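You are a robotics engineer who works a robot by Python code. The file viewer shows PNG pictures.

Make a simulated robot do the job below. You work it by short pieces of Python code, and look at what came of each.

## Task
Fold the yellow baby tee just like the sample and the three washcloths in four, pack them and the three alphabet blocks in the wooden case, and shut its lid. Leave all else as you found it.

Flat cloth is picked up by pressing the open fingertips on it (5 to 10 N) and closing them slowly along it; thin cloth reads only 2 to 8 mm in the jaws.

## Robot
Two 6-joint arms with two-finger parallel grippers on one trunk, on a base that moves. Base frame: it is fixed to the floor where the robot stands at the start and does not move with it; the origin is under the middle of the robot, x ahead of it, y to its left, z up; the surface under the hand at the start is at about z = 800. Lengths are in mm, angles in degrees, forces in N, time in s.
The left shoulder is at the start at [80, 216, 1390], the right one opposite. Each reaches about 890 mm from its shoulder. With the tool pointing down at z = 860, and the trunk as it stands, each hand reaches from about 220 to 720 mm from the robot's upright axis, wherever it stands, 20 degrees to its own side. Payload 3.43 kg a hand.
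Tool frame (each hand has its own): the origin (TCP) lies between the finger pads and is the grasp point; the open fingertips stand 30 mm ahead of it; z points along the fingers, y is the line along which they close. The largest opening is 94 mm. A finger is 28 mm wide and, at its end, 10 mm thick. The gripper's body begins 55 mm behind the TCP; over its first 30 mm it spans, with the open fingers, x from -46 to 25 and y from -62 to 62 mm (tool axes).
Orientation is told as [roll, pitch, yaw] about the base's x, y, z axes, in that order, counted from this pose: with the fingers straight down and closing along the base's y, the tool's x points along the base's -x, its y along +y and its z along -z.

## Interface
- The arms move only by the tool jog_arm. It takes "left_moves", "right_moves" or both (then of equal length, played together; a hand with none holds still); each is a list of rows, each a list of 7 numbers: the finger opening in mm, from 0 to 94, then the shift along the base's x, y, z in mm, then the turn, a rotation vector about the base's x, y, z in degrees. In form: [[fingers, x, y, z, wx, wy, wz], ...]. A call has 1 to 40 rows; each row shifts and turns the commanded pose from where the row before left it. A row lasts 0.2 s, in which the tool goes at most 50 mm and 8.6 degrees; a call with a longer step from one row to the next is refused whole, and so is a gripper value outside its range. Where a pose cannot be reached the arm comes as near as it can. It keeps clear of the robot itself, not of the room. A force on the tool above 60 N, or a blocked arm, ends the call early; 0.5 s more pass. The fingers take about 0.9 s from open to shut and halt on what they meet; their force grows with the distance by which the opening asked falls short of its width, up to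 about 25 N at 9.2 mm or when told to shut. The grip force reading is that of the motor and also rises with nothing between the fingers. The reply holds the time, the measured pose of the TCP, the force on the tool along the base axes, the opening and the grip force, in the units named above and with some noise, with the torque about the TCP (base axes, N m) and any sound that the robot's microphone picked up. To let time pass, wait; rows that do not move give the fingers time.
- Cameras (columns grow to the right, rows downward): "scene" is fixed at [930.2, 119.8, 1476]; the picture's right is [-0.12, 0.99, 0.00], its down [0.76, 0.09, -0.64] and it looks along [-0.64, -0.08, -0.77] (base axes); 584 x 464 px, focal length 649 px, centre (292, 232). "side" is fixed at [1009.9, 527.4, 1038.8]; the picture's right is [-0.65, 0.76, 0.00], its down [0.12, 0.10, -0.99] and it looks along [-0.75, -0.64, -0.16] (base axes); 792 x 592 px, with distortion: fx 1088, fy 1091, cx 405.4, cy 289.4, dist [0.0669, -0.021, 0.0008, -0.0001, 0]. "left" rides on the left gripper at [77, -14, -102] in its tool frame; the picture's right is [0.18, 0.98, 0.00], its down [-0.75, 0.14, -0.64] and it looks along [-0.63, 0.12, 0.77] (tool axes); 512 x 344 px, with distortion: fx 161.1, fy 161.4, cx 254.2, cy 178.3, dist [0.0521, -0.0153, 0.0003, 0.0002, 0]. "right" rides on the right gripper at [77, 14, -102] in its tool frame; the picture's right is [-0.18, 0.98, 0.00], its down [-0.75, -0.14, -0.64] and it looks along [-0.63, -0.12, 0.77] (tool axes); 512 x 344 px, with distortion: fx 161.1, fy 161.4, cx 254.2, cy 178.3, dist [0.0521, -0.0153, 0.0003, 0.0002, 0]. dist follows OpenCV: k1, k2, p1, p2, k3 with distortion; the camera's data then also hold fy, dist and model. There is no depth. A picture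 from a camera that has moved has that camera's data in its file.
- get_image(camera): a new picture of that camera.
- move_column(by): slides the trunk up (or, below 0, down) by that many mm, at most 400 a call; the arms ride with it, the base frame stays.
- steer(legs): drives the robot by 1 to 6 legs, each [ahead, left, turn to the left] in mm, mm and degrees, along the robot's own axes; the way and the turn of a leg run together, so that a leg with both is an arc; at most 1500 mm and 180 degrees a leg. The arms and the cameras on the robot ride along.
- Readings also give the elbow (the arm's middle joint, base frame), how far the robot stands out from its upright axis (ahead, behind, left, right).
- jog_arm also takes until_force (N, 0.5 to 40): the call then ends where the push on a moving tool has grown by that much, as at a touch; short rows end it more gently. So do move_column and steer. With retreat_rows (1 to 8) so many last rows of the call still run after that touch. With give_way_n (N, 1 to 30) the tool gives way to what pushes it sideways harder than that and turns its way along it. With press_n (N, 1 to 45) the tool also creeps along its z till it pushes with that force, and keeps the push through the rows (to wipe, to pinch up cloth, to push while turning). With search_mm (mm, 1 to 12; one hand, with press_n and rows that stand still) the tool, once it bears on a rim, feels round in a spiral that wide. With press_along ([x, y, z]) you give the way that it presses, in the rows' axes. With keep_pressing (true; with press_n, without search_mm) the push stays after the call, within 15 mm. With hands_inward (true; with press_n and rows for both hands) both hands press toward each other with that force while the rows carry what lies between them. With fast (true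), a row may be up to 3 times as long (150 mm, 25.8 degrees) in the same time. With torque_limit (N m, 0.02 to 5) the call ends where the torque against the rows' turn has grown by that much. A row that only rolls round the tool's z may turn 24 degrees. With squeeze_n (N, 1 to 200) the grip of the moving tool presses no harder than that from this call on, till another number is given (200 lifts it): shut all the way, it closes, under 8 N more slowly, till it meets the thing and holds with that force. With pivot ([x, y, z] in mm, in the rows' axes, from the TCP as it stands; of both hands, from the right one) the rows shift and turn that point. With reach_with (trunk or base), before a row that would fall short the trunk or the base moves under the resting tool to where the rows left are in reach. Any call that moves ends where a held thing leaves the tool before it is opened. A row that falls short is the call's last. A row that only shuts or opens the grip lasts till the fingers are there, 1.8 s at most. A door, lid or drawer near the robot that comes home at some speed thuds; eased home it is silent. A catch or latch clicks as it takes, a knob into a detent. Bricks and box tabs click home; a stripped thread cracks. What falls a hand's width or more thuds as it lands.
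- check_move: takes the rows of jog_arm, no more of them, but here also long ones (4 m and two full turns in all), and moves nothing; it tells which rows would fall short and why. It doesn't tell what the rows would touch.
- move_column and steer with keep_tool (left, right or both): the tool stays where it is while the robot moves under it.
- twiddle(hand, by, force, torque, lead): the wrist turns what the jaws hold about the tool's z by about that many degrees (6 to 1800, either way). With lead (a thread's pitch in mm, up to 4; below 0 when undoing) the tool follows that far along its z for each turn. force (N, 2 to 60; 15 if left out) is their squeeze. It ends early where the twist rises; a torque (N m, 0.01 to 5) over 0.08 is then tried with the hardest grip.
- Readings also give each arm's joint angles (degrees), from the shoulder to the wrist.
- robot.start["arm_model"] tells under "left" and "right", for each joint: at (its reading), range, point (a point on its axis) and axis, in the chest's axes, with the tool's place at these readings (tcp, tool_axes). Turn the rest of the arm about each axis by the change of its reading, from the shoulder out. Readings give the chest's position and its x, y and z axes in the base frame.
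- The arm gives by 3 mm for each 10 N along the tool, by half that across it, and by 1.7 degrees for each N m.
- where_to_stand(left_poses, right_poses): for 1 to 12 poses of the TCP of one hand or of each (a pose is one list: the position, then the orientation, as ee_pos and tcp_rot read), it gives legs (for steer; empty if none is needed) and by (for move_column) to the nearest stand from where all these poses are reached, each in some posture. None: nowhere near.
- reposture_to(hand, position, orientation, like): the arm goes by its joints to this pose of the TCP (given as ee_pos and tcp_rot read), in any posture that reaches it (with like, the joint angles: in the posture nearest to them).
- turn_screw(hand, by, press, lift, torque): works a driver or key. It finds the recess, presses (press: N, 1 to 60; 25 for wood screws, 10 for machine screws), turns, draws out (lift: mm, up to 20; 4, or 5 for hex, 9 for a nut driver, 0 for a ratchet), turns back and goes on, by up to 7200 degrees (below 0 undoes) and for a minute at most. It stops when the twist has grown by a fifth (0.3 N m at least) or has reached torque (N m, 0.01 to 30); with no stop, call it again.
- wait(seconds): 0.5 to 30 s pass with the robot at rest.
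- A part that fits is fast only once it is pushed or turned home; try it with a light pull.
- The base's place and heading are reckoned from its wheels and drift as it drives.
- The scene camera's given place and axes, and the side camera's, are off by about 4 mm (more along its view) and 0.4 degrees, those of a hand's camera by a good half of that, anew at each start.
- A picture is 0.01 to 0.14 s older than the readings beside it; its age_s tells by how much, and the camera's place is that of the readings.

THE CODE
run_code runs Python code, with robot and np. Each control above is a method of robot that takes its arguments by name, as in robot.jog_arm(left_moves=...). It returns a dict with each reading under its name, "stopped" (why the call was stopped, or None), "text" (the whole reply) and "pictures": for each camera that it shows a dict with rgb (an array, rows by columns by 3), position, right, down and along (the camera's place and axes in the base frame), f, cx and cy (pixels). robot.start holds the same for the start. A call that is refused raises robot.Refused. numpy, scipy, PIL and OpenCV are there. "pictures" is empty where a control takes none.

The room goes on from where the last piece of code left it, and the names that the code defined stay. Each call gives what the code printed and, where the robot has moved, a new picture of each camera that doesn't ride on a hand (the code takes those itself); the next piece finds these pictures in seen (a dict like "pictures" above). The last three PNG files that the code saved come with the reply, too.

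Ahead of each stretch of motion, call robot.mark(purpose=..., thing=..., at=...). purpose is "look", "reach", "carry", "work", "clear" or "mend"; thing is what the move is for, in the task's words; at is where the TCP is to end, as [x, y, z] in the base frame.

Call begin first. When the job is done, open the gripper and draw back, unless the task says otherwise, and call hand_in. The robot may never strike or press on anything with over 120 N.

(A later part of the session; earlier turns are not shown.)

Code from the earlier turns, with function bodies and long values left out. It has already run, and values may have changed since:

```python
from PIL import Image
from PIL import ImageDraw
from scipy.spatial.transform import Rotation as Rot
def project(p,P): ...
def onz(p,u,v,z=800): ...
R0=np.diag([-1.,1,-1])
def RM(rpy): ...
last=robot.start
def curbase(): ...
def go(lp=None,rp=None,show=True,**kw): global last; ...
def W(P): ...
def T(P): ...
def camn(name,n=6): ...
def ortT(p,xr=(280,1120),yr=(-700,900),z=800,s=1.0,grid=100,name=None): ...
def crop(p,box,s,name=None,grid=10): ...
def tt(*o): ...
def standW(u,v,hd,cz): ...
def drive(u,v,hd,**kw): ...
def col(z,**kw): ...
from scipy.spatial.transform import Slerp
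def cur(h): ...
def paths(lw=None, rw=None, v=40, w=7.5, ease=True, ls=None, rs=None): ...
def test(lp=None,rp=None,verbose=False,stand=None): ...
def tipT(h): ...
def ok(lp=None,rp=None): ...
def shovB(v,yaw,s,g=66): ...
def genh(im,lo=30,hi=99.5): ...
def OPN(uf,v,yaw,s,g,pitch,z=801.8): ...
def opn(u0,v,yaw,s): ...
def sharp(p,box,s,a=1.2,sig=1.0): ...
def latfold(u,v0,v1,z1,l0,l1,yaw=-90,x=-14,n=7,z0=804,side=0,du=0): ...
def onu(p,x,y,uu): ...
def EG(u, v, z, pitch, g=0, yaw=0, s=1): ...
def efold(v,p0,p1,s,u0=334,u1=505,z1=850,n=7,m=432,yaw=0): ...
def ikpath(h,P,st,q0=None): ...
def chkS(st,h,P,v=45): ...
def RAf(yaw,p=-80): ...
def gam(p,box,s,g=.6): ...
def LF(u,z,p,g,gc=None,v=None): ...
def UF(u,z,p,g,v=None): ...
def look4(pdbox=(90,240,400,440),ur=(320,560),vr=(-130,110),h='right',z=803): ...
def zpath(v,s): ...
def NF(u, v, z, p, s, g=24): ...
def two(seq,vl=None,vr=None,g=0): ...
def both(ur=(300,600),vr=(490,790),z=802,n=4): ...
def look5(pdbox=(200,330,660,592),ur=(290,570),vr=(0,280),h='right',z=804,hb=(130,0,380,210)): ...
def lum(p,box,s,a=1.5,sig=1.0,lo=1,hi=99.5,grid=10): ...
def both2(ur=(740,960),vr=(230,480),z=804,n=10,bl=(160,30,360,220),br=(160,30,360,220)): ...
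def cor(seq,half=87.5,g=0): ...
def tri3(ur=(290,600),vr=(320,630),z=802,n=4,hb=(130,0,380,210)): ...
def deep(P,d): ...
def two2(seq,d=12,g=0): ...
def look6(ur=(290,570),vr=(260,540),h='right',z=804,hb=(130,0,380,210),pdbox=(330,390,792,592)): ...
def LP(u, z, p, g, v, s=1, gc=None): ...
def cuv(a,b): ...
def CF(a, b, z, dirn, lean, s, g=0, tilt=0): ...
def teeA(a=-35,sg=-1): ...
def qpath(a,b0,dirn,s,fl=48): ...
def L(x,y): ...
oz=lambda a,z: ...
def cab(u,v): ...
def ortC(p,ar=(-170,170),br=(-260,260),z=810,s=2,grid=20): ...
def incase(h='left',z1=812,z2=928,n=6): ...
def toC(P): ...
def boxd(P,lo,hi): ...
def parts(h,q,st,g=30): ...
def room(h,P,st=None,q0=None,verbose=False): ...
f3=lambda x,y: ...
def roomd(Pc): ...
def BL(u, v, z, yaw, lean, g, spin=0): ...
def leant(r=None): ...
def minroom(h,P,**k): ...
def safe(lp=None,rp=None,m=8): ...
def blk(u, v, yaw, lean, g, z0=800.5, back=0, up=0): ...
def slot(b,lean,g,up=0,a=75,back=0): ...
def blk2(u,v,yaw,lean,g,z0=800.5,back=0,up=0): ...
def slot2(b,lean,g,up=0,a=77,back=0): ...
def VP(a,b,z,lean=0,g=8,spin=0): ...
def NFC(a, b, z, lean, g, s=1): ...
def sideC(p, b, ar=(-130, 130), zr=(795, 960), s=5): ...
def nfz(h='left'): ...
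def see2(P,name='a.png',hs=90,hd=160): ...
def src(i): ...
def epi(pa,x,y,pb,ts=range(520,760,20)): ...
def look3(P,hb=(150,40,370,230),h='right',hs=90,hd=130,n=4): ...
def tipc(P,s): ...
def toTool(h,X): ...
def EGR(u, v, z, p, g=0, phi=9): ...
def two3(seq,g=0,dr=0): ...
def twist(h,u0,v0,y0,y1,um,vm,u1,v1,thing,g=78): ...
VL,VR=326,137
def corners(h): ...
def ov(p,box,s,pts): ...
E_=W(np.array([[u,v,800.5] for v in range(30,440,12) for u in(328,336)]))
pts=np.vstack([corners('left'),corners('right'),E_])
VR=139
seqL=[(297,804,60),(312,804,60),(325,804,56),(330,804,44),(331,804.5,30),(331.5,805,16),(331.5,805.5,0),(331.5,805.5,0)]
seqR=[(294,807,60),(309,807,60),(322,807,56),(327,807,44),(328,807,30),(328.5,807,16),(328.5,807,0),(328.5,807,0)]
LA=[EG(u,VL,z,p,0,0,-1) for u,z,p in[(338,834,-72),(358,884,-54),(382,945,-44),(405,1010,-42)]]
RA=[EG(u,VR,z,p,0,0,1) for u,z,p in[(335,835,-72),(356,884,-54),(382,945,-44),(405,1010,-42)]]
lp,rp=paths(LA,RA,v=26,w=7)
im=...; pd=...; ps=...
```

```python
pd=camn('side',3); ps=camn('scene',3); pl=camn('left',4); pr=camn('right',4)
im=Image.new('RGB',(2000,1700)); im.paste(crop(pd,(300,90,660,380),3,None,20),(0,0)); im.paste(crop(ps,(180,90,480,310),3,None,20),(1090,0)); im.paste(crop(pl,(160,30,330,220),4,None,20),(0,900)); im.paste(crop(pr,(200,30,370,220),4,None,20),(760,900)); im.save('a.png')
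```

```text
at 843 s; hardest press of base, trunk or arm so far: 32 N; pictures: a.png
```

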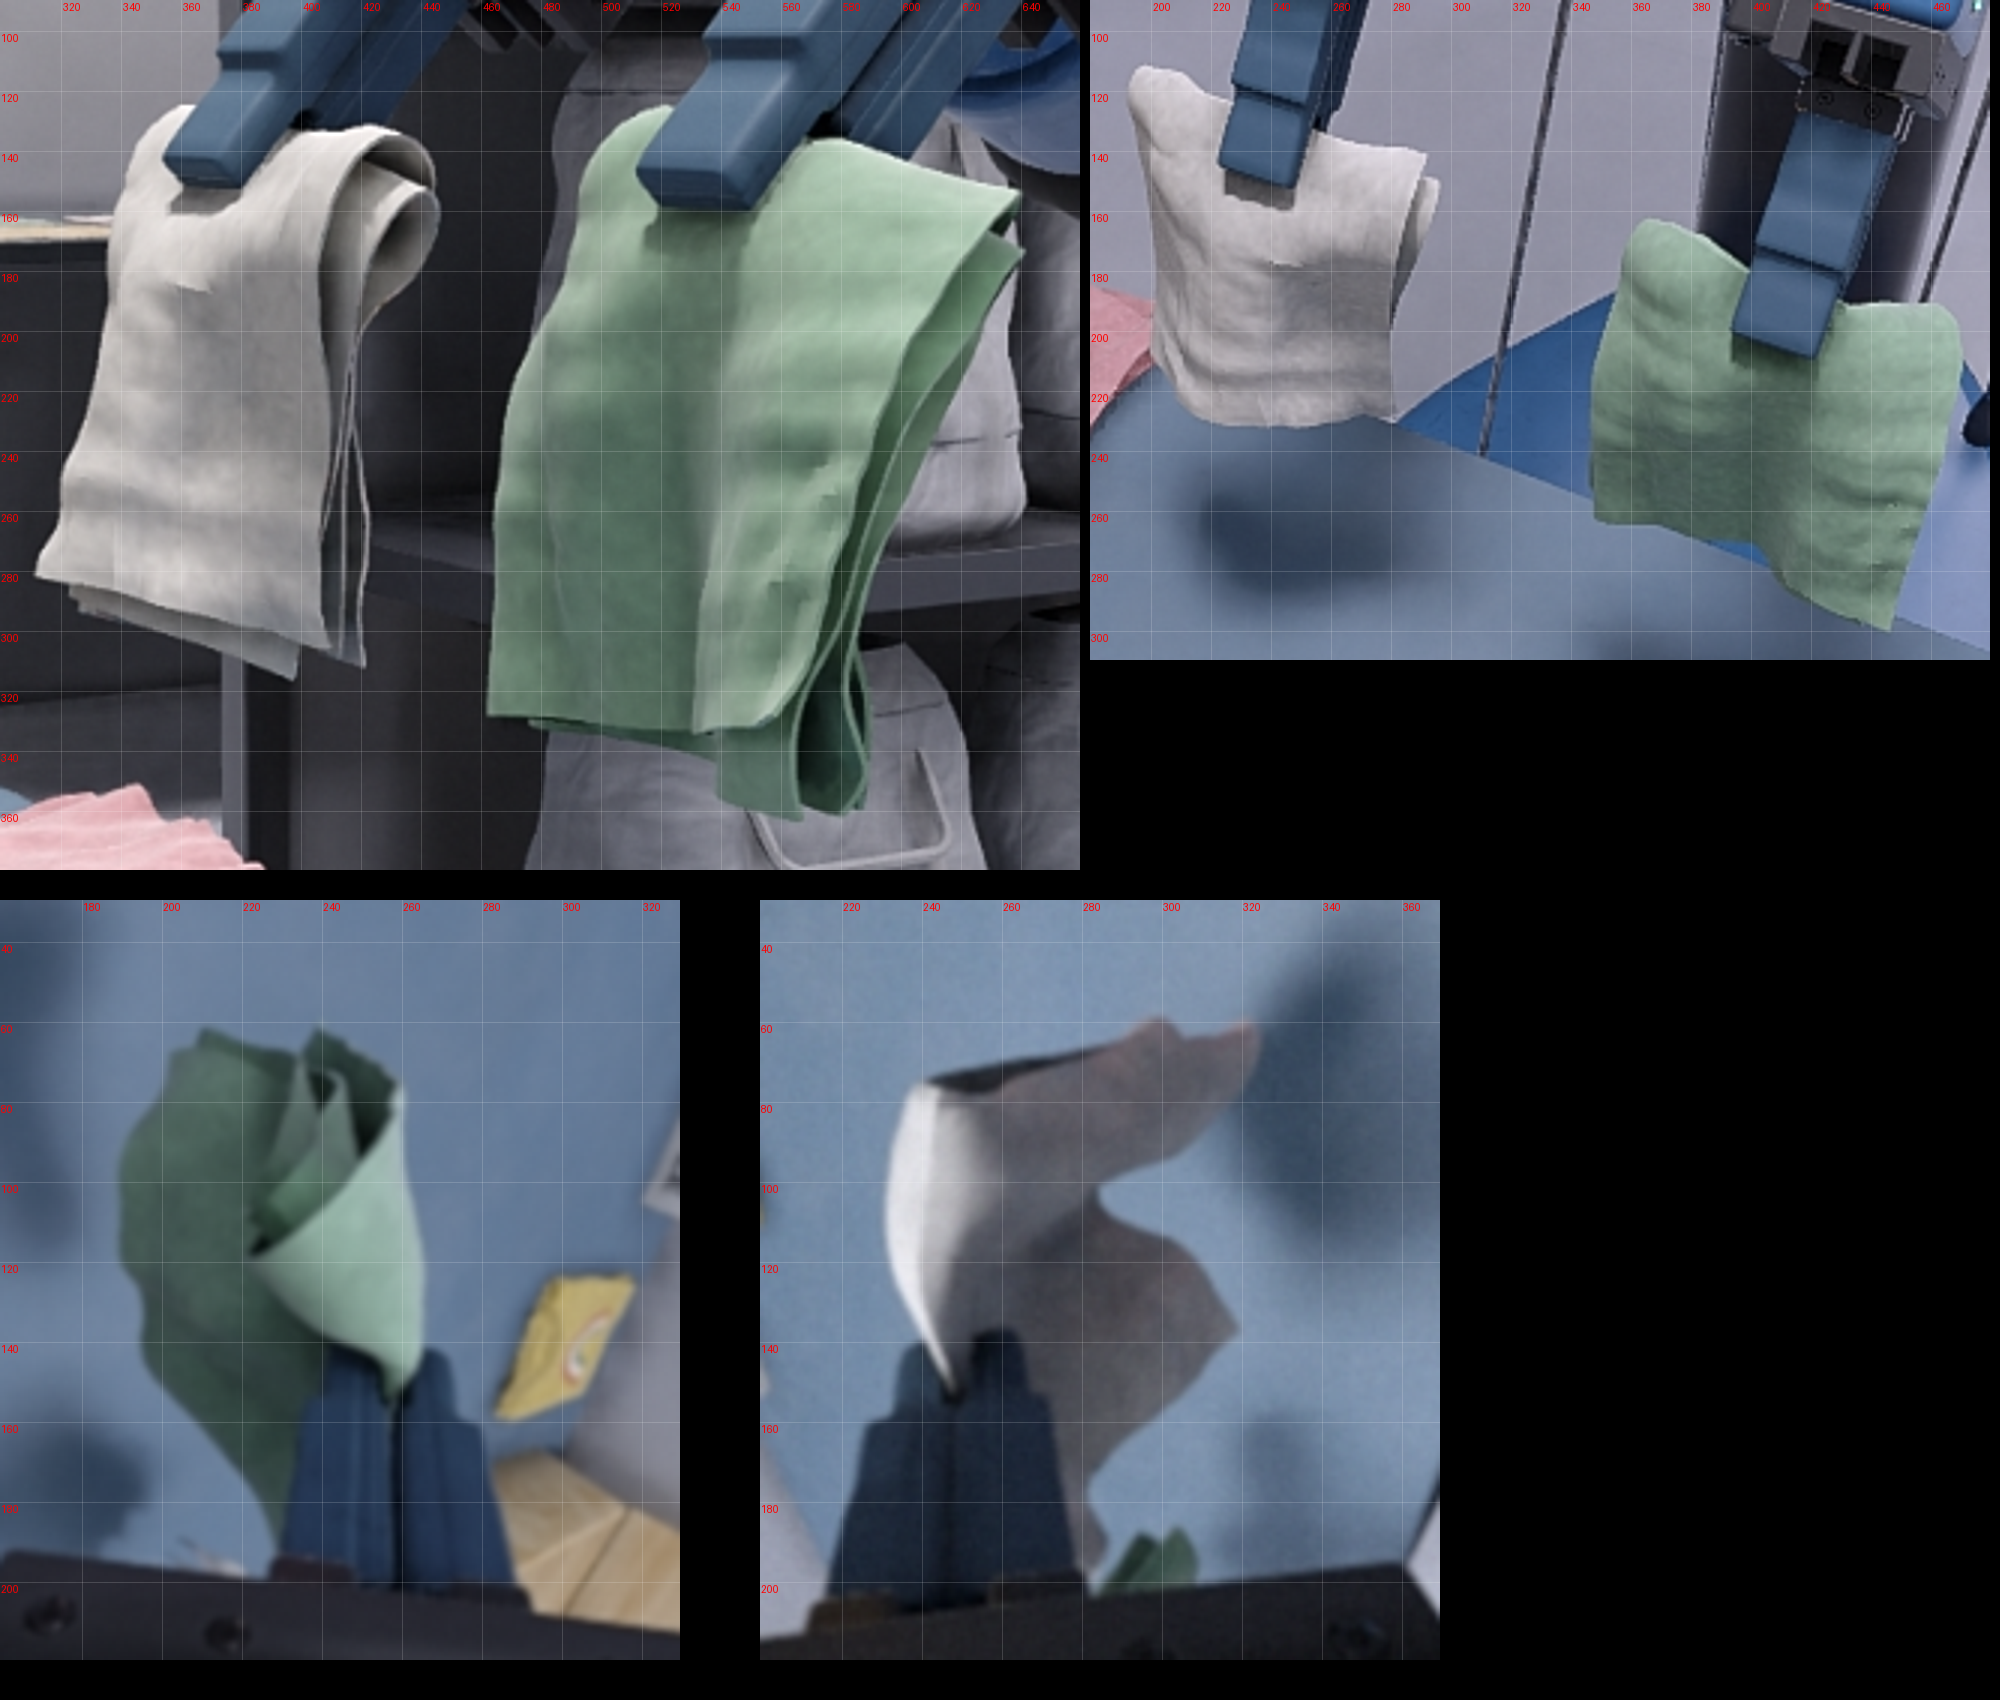

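```python
print('white',tt((pd,409,305),(ps,281,229)),tt((pd,312,281),(ps,218,230)),tt((pd,422,311),(pr,319,137)),tt((pd,325,292),(pr,324,61)))
print('green',tt((pd,463,328),(ps,347,263)),tt((pd,555,331),(ps,446,299)),tt((pd,532,333),(ps,412,285)),tt((pd,566,362),(pl,210,62)))
print(tipT('left'),tipT('right'))
```

```text
white (array([410., 203., 908.]), [1.3, 1.3]) (array([454., 145., 921.]), [0.2, 0.2]) (array([385., 177., 898.]), [2.0, 2.0]) (array([402.,  87., 897.]), [13.3, 13.3])
green (array([422., 290., 909.]), [0.8, 0.8]) (array([437., 401., 929.]), [1.3, 1.3]) (array([426., 365., 919.]), [0.9, 0.9]) (array([417., 379., 907.]), [3.4, 3.4])
[ 405.  326. 1010.] [ 405.  139. 1010.]
at 843 s; hardest press of base, trunk or arm so far: 32 N; pictures: none, as the robot has not moved
```

```python
def layb(a,sg,s,bw=202,dz=0,tl=(26,18,10,8)):
    P=[(150,1070,26,tl[0]),(185,1010,20,tl[1]),(bw-2,950,16,tl[2]),(bw,924,16,tl[3]),(bw-14,907,20,tl[3]*.8),(bw-37,889,25,tl[3]*.5),(bw-64,871+dz*.3,31,0),(bw-88,852+dz*.7,37,0),(bw-102,837+dz,40,0),(bw-106,832+dz,41,0)]
    return [CF(a,sg*b,z,sg*90,l,s,0,t) for b,z,l,t in P]
for stv in(-110,-150,-190,-230,-270):
  for cz in(1260,1310):
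    st=standW(131,stv,-8,cz); o=[]
    for h,P in(('right',layb(-50,1,1)),('left',layb(-15,-1,-1,dz=8))):
        q0=[0,30,0,80,0,-100,-160]
        R_=room(h,P,st,q0); E,Qs=ikpath(h,P,st,q0); Qs=np.array(Qs)
        o.append((h,max(E),min(R_,key=lambda x:x[1])[1:],int(np.abs(Qs[:,4]).max()),int(np.abs(Qs[:,5]).max())))
    print(stv,cz,o)
```

```text
-110 1260 [('right', 0, (8, 'fing', 'lwall'), 106, 166), ('left', 11, (12, 'fing', 'rwall'), 95, 172)]
-110 1310 [('right', 0, (8, 'fing', 'lwall'), 101, 172), ('left', 17, (16, 'fing', 'rwall'), 90, 172)]
-150 1260 [('right', 0, (8, 'fing', 'lwall'), 104, 163), ('left', 0, (8, 'fing', 'rwall'), 100, 166)]
-150 1310 [('right', 0, (8, 'fing', 'lwall'), 98, 170), ('left', 5, (8, 'fing', 'rwall'), 94, 172)]
-190 1260 [('right', 0, (8, 'fing', 'lwall'), 101, 161), ('left', 0, (8, 'fing', 'rwall'), 103, 167)]
-190 1310 [('right', 0, (8, 'fing', 'lwall'), 95, 168), ('left', 4, (8, 'fing', 'rwall'), 98, 172)]
-230 1260 [('right', 0, (8, 'fing', 'lwall'), 98, 160), ('left', 0, (8, 'fing', 'rwall'), 107, 168)]
-230 1310 [('right', 15, (11, 'fing', 'lwall'), 92, 172), ('left', 8, (8, 'fing', 'rwall'), 101, 172)]
-270 1260 [('right', 22, (17, 'fing', 'lwall'), 94, 172), ('left', 0, (8, 'fing', 'rwall'), 110, 170)]
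-270 1310 [('right', 24, (17, 'body', 'front'), 89, 172), ('left', 14, (8, 'fing', 'rwall'), 104, 172)]
at 843 s; hardest press of base, trunk or arm so far: 32 N; pictures: none, as the robot has not moved
```

```python
STC=(131,-180,-8); stC=standW(*STC,1260)
def here(P,st):
    cb=curbase(); Rz=Rot.from_euler('z',cb[2]-st[2],degrees=True)
    p=Rz.apply(P[0]-np.array([st[0],st[1],0]))+np.array([cb[0],cb[1],0]); return (p,Rz*P[1],P[2])
PW=layb(-50,1,1); PG=layb(-15,-1,-1,dz=8)
parkL=EG(640,150,1075,-42,0,2,-1); parkR=EG(560,-560,1100,-42,30,-14,1)
print('R'); room('right',PW,stC,[0,30,0,80,0,-100,-160],verbose=True)
print('L'); room('left',PG,stC,[0,30,0,80,0,-100,-160],verbose=True)
print(ikpath('left',[parkL],stC),ikpath('right',[parkR],stC))
```

```text
R
[ -33   50   87   10 -102 -149] (0, 139, 'fing', 'front')
[ -36   53   71    6  -98 -145] (0, 78, 'fing', 'lwall')
[ -37   58   52    7  -92 -144] (0, 18, 'fing', 'lwall')
[ -37   59   46    8  -89 -144] (0, 8, 'fing', 'lwall')
[ -34   55   50   13  -88 -146] (0, 23, 'fing', 'lwall')
[ -31   51   53   20  -88 -149] (0, 23, 'body', 'front')
[ -26   48   54   28  -88 -153] (0, 26, 'body', 'front')
[ -22   43   57   34  -86 -157] (0, 26, 'body', 'front')
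[ -20   41   56   38  -84 -161] (0, 25, 'wrist', 'front')
[ -19   41   56   39  -83 -162] (0, 22, 'fore', 'front')
L
[ -25   50   87   13 -103 -153] (0, 146, 'fing', 'rwall')
[ -29   53   72    9  -99 -150] (0, 78, 'fing', 'rwall')
[ -30   57   54    9  -94 -149] (0, 18, 'fing', 'rwall')
[ -30   57   49   10  -91 -149] (0, 8, 'fing', 'rwall')
[ -27   54   51   15  -90 -151] (0, 23, 'fing', 'rwall')
[ -23   51   53   21  -90 -154] (0, 46, 'fing', 'rwall')
[ -19   49   51   29  -89 -158] (0, 41, 'cam', 'back')
[ -15   46   53   35  -88 -162] (0, 26, 'cam', 'back')
[ -12   44   52   39  -86 -166] (0, 20, 'cam', 'back')
[ -12   44   52   40  -86 -167] (0, 20, 'cam', 'back')
([40], [[35, 15, 146, 20, -115, -99]]) ([58], [[20, 17, 147, 12, -115, -94]])
at 843 s; hardest press of base, trunk or arm so far: 32 N; pictures: none, as the robot has not moved
```

```python
parkL=EG(655,130,1008,-45,0,0,-1); parkR=EG(610,-565,1040,-45,30,-14,1)
print(ikpath('left',[parkL],stC),ikpath('right',[parkR],stC))
ent=CF(-52,140,1082,72,30,1,0,16)
print(ikpath('right',[ent],stC,[0,30,0,80,0,-100,-160]))
eL,eR=here(parkL,stC),here(ent,stC)
print(np.round(T(eL[0])),np.round(T(eR[0])))
mid=lambda A,B,f,dz=0:(A[0]+(B[0]-A[0])*f+np.array([0,0,dz]),Slerp([0,1],Rot.concatenate([A[1],B[1]]))(f),A[2])
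lp,rp=paths([mid(cur('left'),eL,.6),eL],[mid(cur('right'),eR,.4,14),eR],v=24,w=6)
print(ok(lp,rp), 'at 1260:'); test([parkL],[ent],verbose=True,stand=stC)
```

```text
([0], [[31, 9, 144, 17, -110, -101]]) ([0], [[16, 17, 141, 8, -113, -94]])
([0], [[-31, 49, 90, 13, -103, -129]])
[ 342.  601. 1029.] [ 503.  385. 1106.]
rows 16 ik err 0.0 gap 100 []
True at 1260:
   0 [  31.    9.    0.  144.   17. -110. -101.] 0 [ -31.   49.    0.   90.   13. -103. -129.] 0 189
rows 1 ik err 0.0 gap 189 []
at 843 s; hardest press of base, trunk or arm so far: 32 N; pictures: scene, side
```

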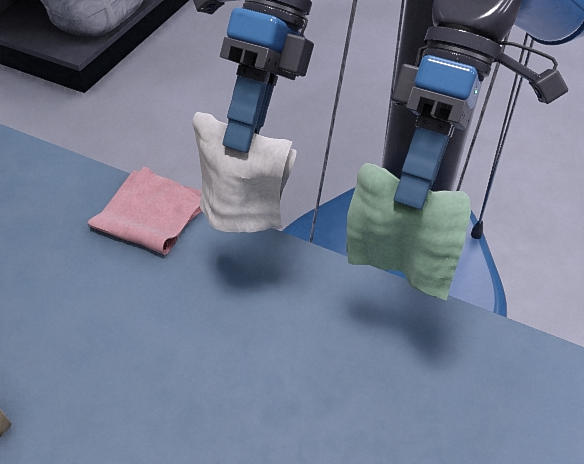

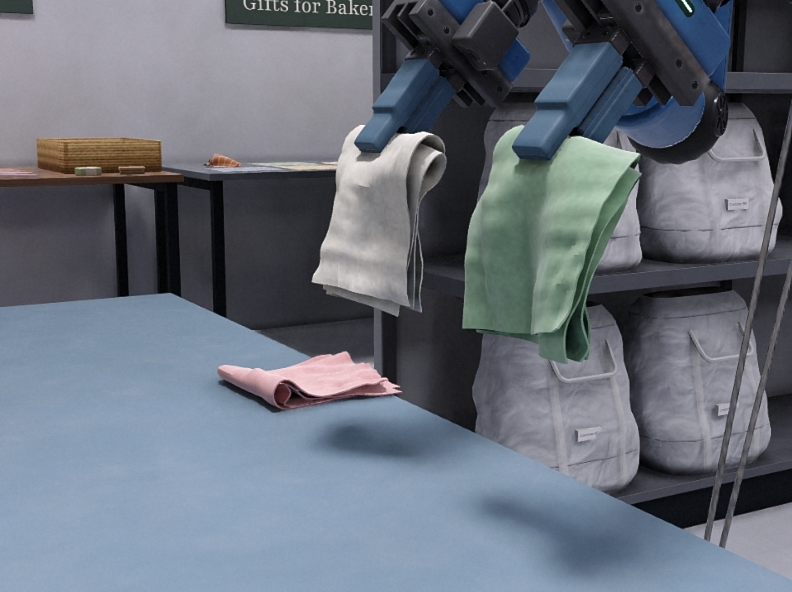

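```python
robot.mark(purpose='carry',thing='white washcloth',at=PW[-1][0].tolist())
go(lp,rp,show=False); drive(*STC); col(1260,keep_tool='both'); print(tipT('left'),tipT('right'),leant())
pr=incase('right',812,935)
```

```text
t 850.9 stopped None base [73.1, -211.3, -27.0] chest [74.6, -216.3, 1397.7]
  left [651.1, -84.9, 1028.7] [44.9, -0.1, -109.0] F [-0.1, 0.9, 0.5] w 6.3 gf 14.2 q [31.7, -8.3, 0.0, 130.9, 16.9, -80.7, -110.1]
  right [693.1, -350.5, 1103.5] [-33.7, 14.8, 135.6] F [-1.1, 0.0, 0.5] w 4.2 gf 14.7 q [-31.6, 37.0, 0.0, 85.3, 11.7, -87.5, -132.4]
stand [ 139. -175.] -7.5
t 853.9 stopped None base [73.1, -211.2, -27.0] chest [74.4, -215.2, 1263.0]
  left [650.8, -83.9, 1029.1] [45.0, -0.1, -109.0] F [1.1, -0.4, 0.3] w 6.3 gf 14.5 q [31.7, 8.7, 0.0, 143.6, 17.6, -109.0, -101.3]
  right [693.1, -349.6, 1104.2] [-33.7, 14.9, 135.7] F [0.2, 0.9, 1.1] w 4.2 gf 15.0 q [-31.5, 49.3, 0.0, 89.5, 12.1, -103.7, -129.0]
[ 662.7  138.3 1007.9] [ 782.9  -85.8 1080.1] []
at 854 s; hardest press of base, trunk or arm so far: 32 N; pictures: scene, side, a.png
```

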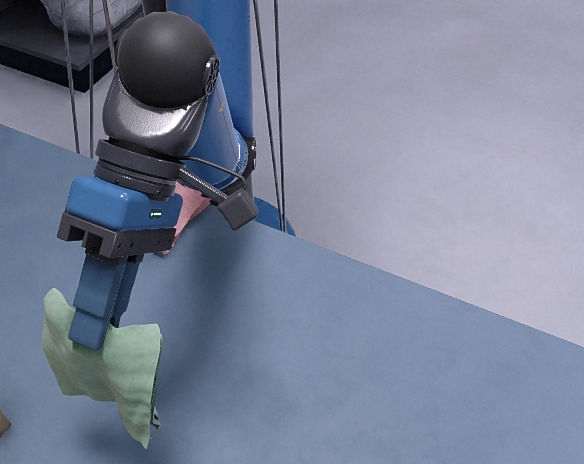

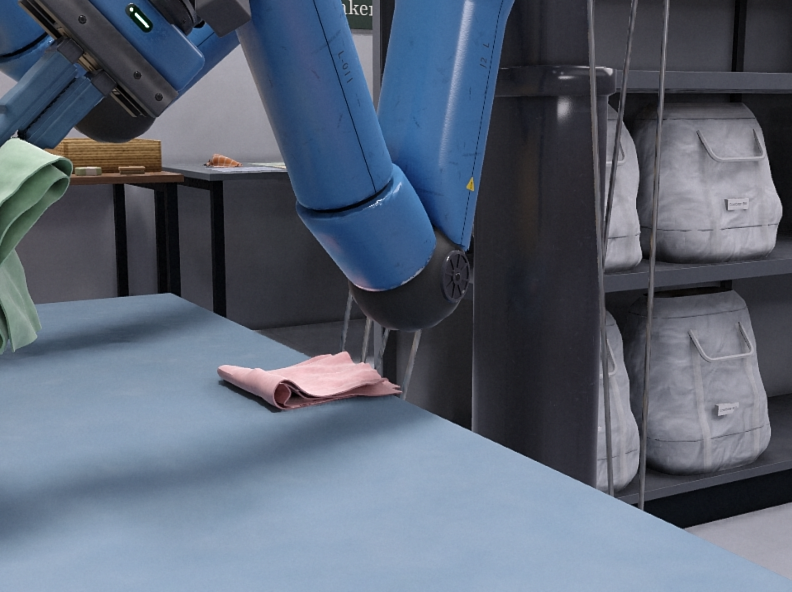

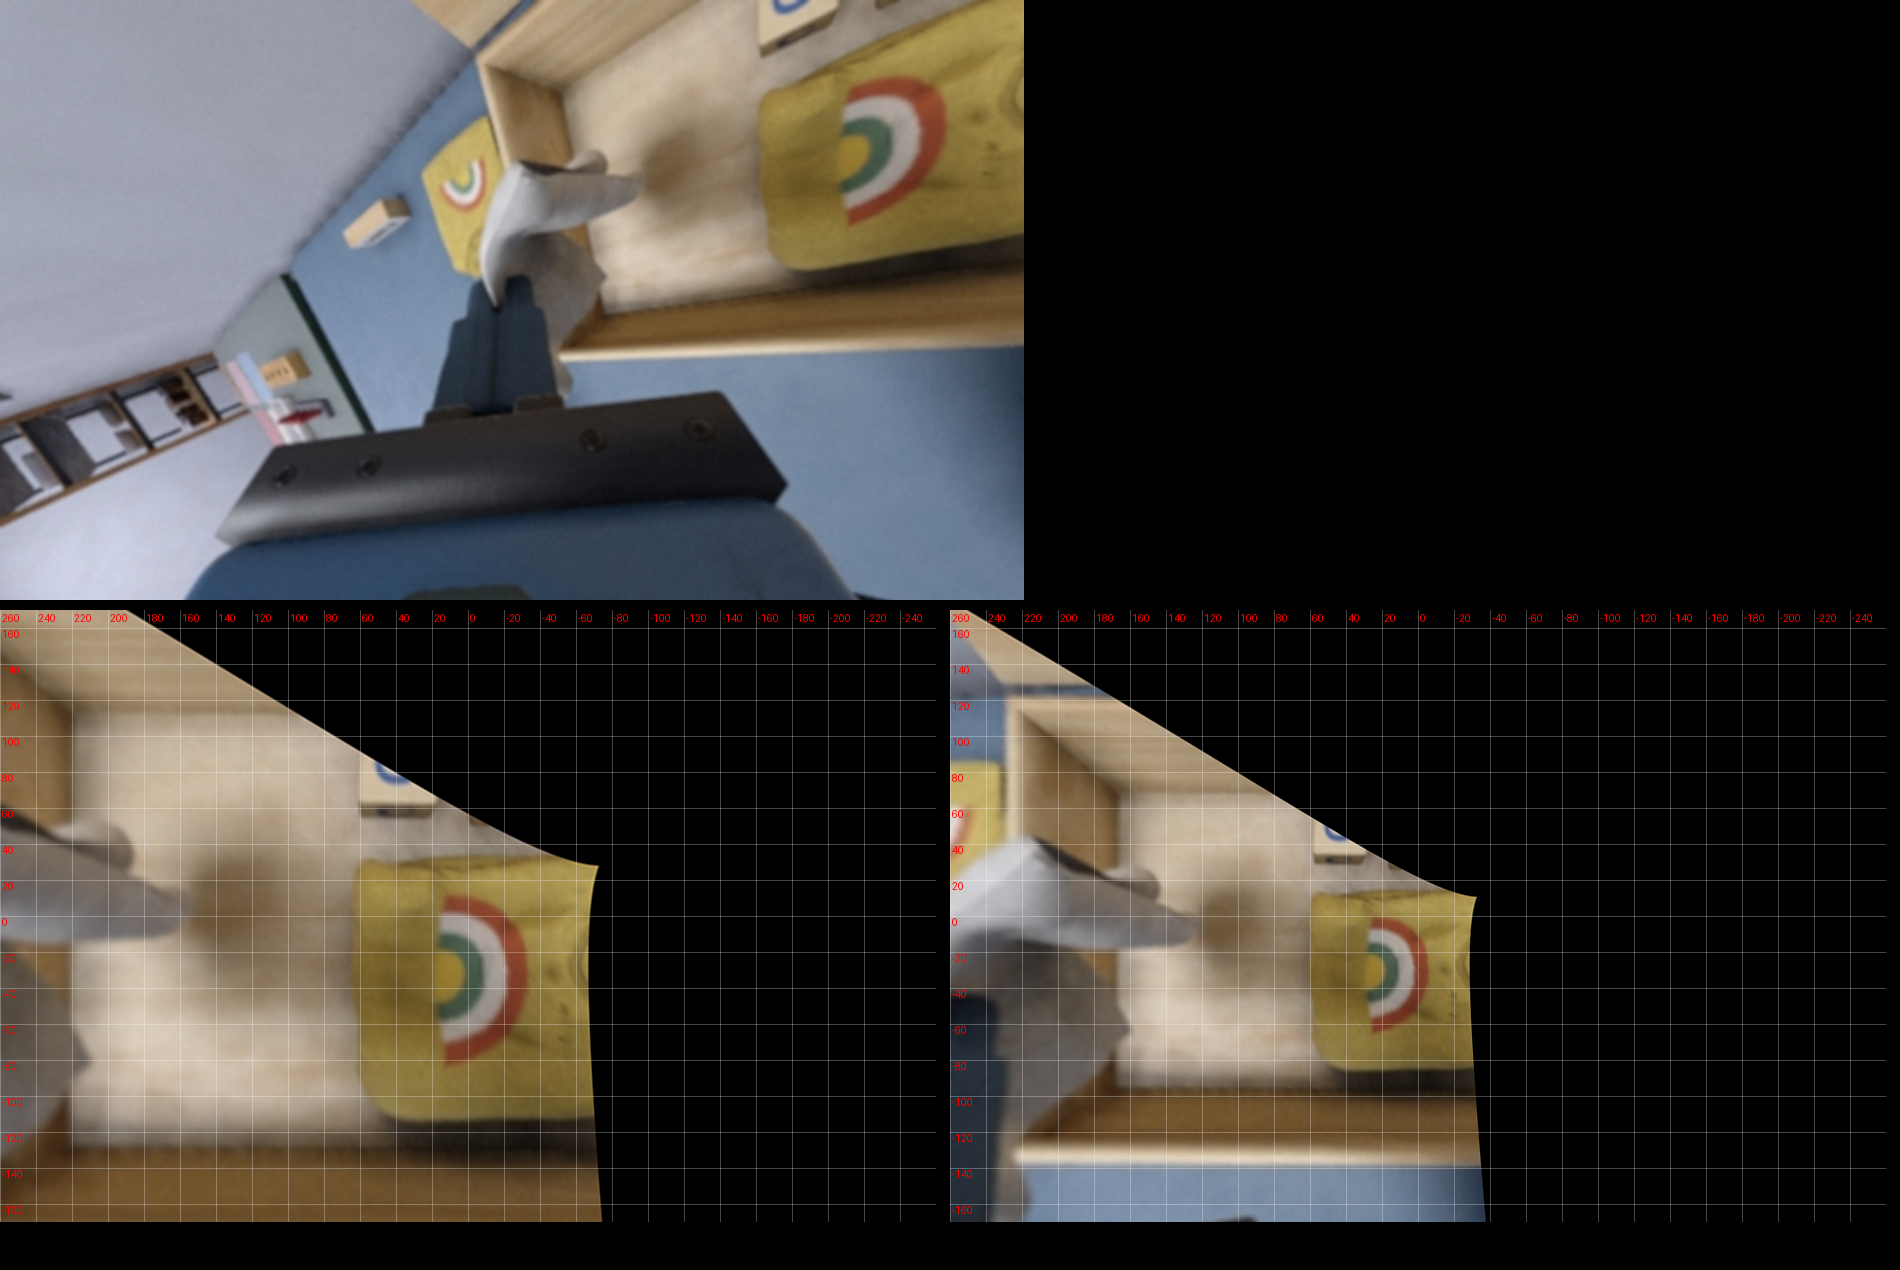

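```python
RA=[CF(-50,150,1050,86,24,1,0,15),CF(-50,170,1000,90,18,1,0,11),CF(-52,192,946,90,14,1,0,6)]
_,rp=paths(None,RA,v=22,w=6)
if safe(None,rp):
    go(None,rp); print(leant()); pr=camn('right',6)
    im=Image.new('RGB',(1900,1300)); im.paste(crop(pr,(180,0,420,220),5,None,20),(0,0)); im.paste(ortC(pr,(-140,120),(40,260),z=825,s=3),(1220,0)); im.save('a.png')
```

```text
rows 9 ik err 0.0 gap 143 []
right room 8 (0, 22, 'fing', 'lwall') maxerr 0
t 856.3 stopped None base [73.1, -211.2, -27.0] chest [74.5, -215.2, 1263.0]
  left [650.9, -84.1, 1028.8] [44.9, -0.1, -109.0] F [1.2, -0.4, 0.3] w 6.3 gf 14.8 q [31.7, 8.6, 0.0, 143.6, 17.6, -109.0, -101.4]
  right [715.8, -305.4, 974.6] [-14.1, 5.9, 153.6] F [-2.0, -1.1, -0.5] w 4.2 gf 14.4 q [-36.2, 57.2, 0.0, 53.0, 8.1, -97.1, -143.1]
[]
at 860 s; hardest press of base, trunk or arm so far: 32 N; pictures: scene, side, a.png
```

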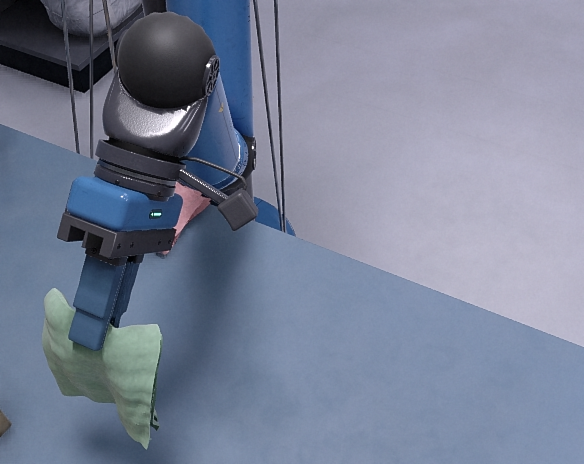

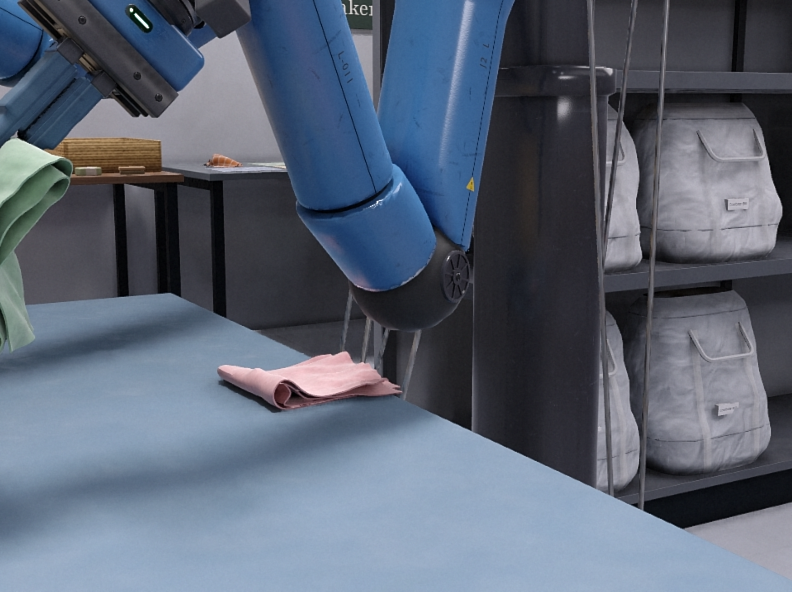

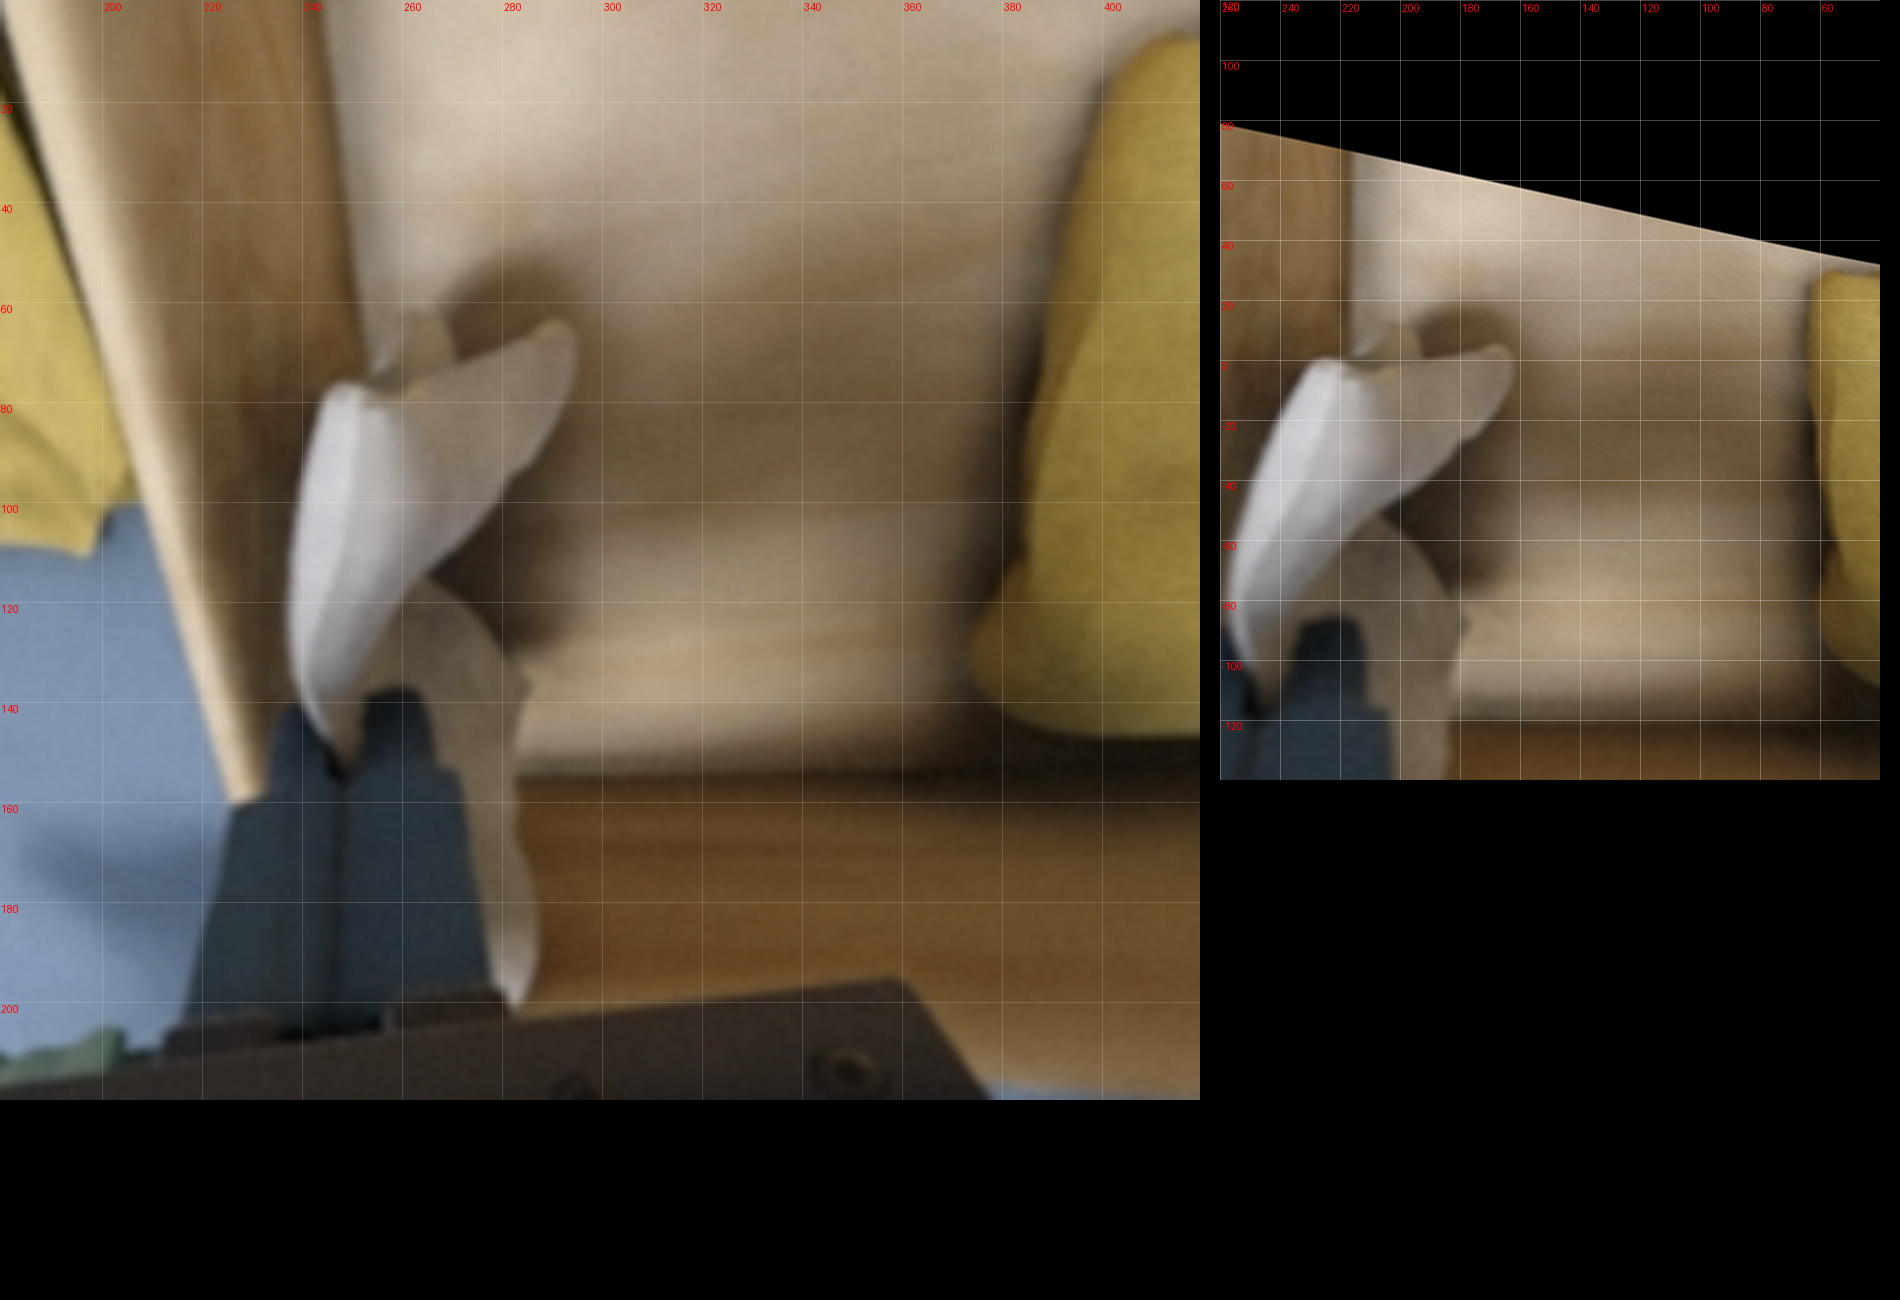

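```python
RA=[CF(-53,b,z,90,l,1,0,t) for b,z,l,t in[(202,932,13,5),(198,921,14,4),(180,908,19,3),(156,893,25,2),(132,876,31,0),(114,859,35,0)]]
_,rp=paths(None,RA,v=16,w=6)
if safe(None,rp,m=6):
    go(None,rp); print(leant()); pr=camn('right',6)
    im=Image.new('RGB',(1900,1300)); im.paste(crop(pr,(130,0,370,220),5,None,0),(0,0)); im.paste(ortC(pr,(-140,120),(40,260),z=816,s=3),(1220,0)); im.save('a.png')
```

```text
rows 11 ik err 0.0 gap 134 []
right room 1 (0, 9, 'fing', 'lwall') maxerr 0
t 865.4 stopped None base [73.1, -211.2, -27.0] chest [74.6, -215.2, 1263.0]
  left [650.9, -84.0, 1028.7] [44.9, -0.1, -109.0] F [0.5, -0.6, 0.1] w 6.3 gf 14.5 q [31.7, 8.6, 0.0, 143.6, 17.6, -109.0, -101.4]
  right [679.1, -385.1, 883.1] [-35.1, -0.1, 153.6] F [-1.4, -0.4, 1.8] w 4.2 gf 14.5 q [-22.2, 40.5, 0.0, 63.3, 32.3, -89.4, -154.4]
[]
at 865 s; hardest press of base, trunk or arm so far: 32 N; pictures: scene, side, a.png
```

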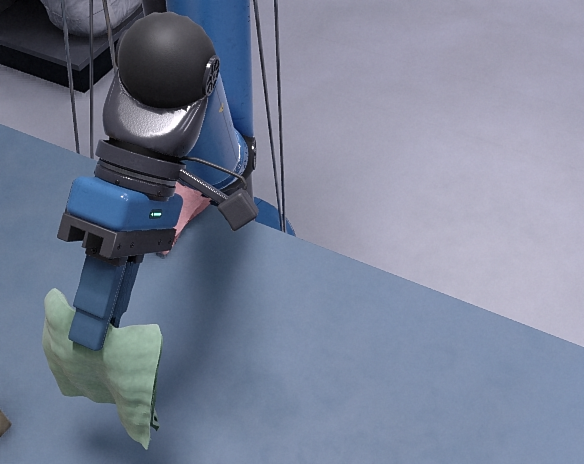

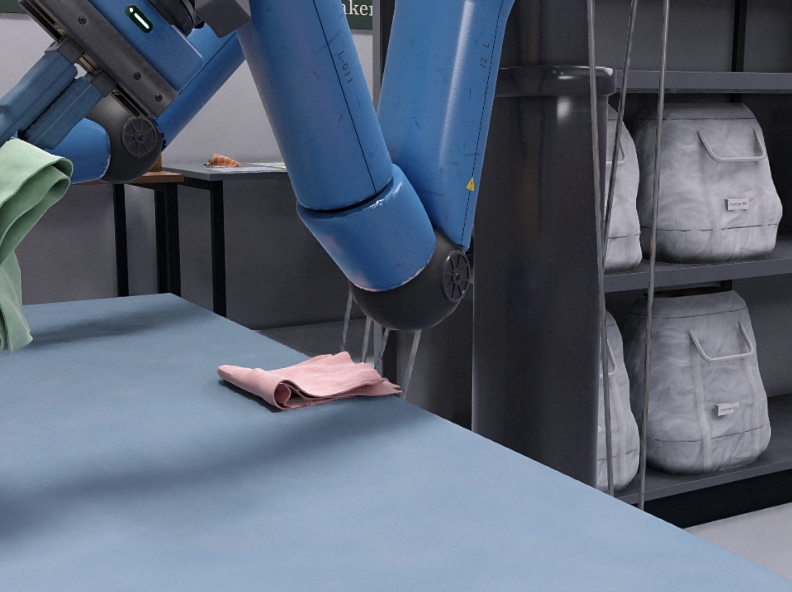

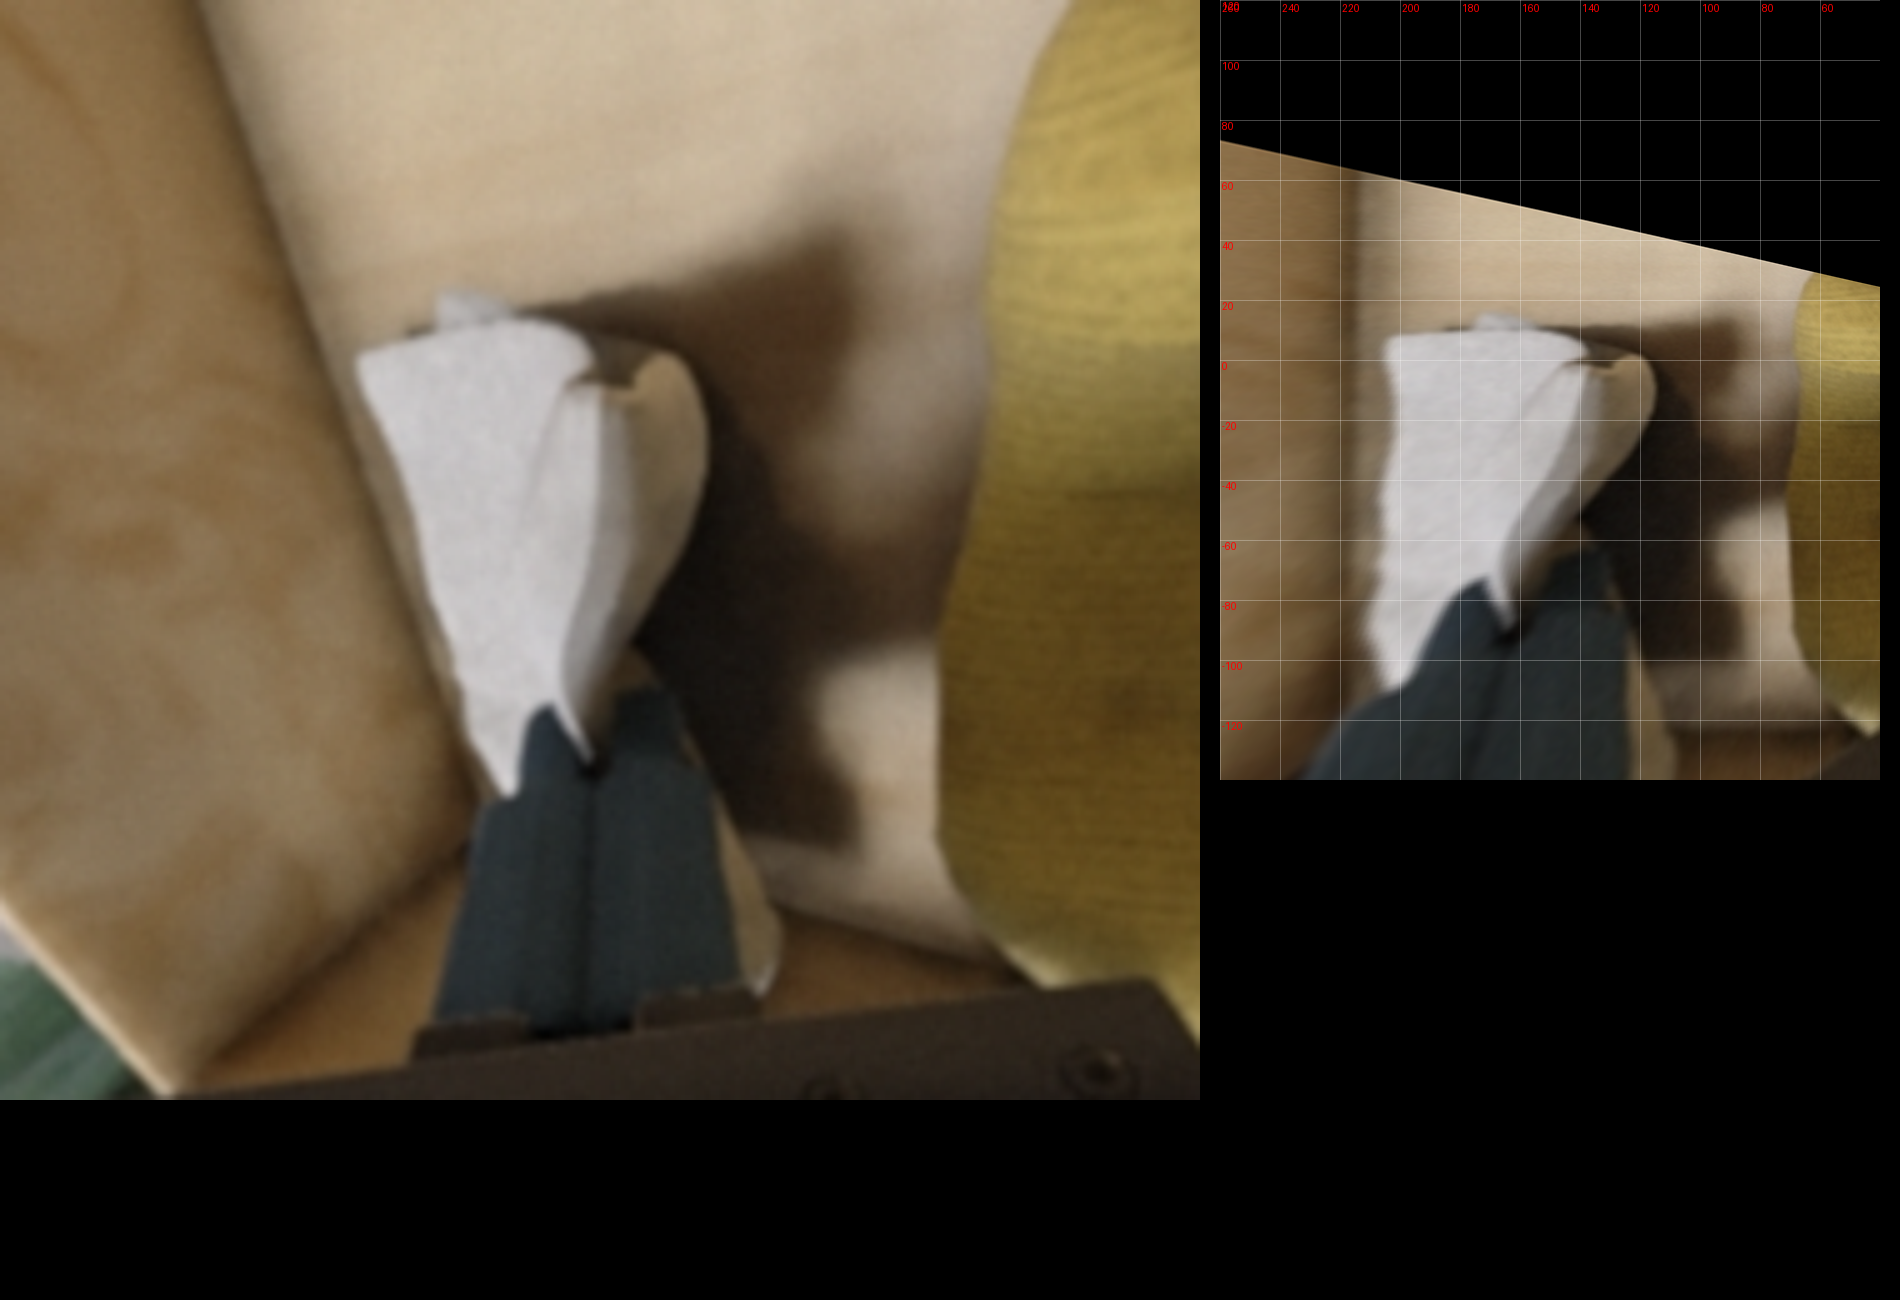

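```python
pr=camn('right',16); lum(pr,(190,45,290,175),11,a=1,grid=10).save('a.png')
for z in(811,816,824,832): print(z,[np.round(toC(onz(pr,x,y,z=z)[None])[0]).tolist() for x,y in[(201,72),(218,59),(218,65),(261,71),(271,85),(245,77)]])
print(np.round(toC(np.array(pr['position'])[None])))
```

```text
811 [[6.0, 210.0, 811.0], [15.0, 177.0, 811.0], [10.0, 179.0, 811.0], [1.0, 127.0, 811.0], [-11.0, 118.0, 811.0], [-3.0, 147.0, 811.0]]
816 [[7.0, 204.0, 816.0], [15.0, 172.0, 816.0], [11.0, 174.0, 816.0], [1.0, 123.0, 816.0], [-10.0, 115.0, 816.0], [-2.0, 143.0, 816.0]]
824 [[8.0, 194.0, 824.0], [16.0, 164.0, 824.0], [11.0, 166.0, 824.0], [3.0, 118.0, 824.0], [-8.0, 110.0, 824.0], [-0.0, 136.0, 824.0]]
832 [[9.0, 184.0, 832.0], [16.0, 155.0, 832.0], [12.0, 157.0, 832.0], [4.0, 113.0, 832.0], [-6.0, 105.0, 832.0], [1.0, 129.0, 832.0]]
[[ 23.  27. 957.]]
at 865 s; hardest press of base, trunk or arm so far: 32 N; pictures: a.png
```

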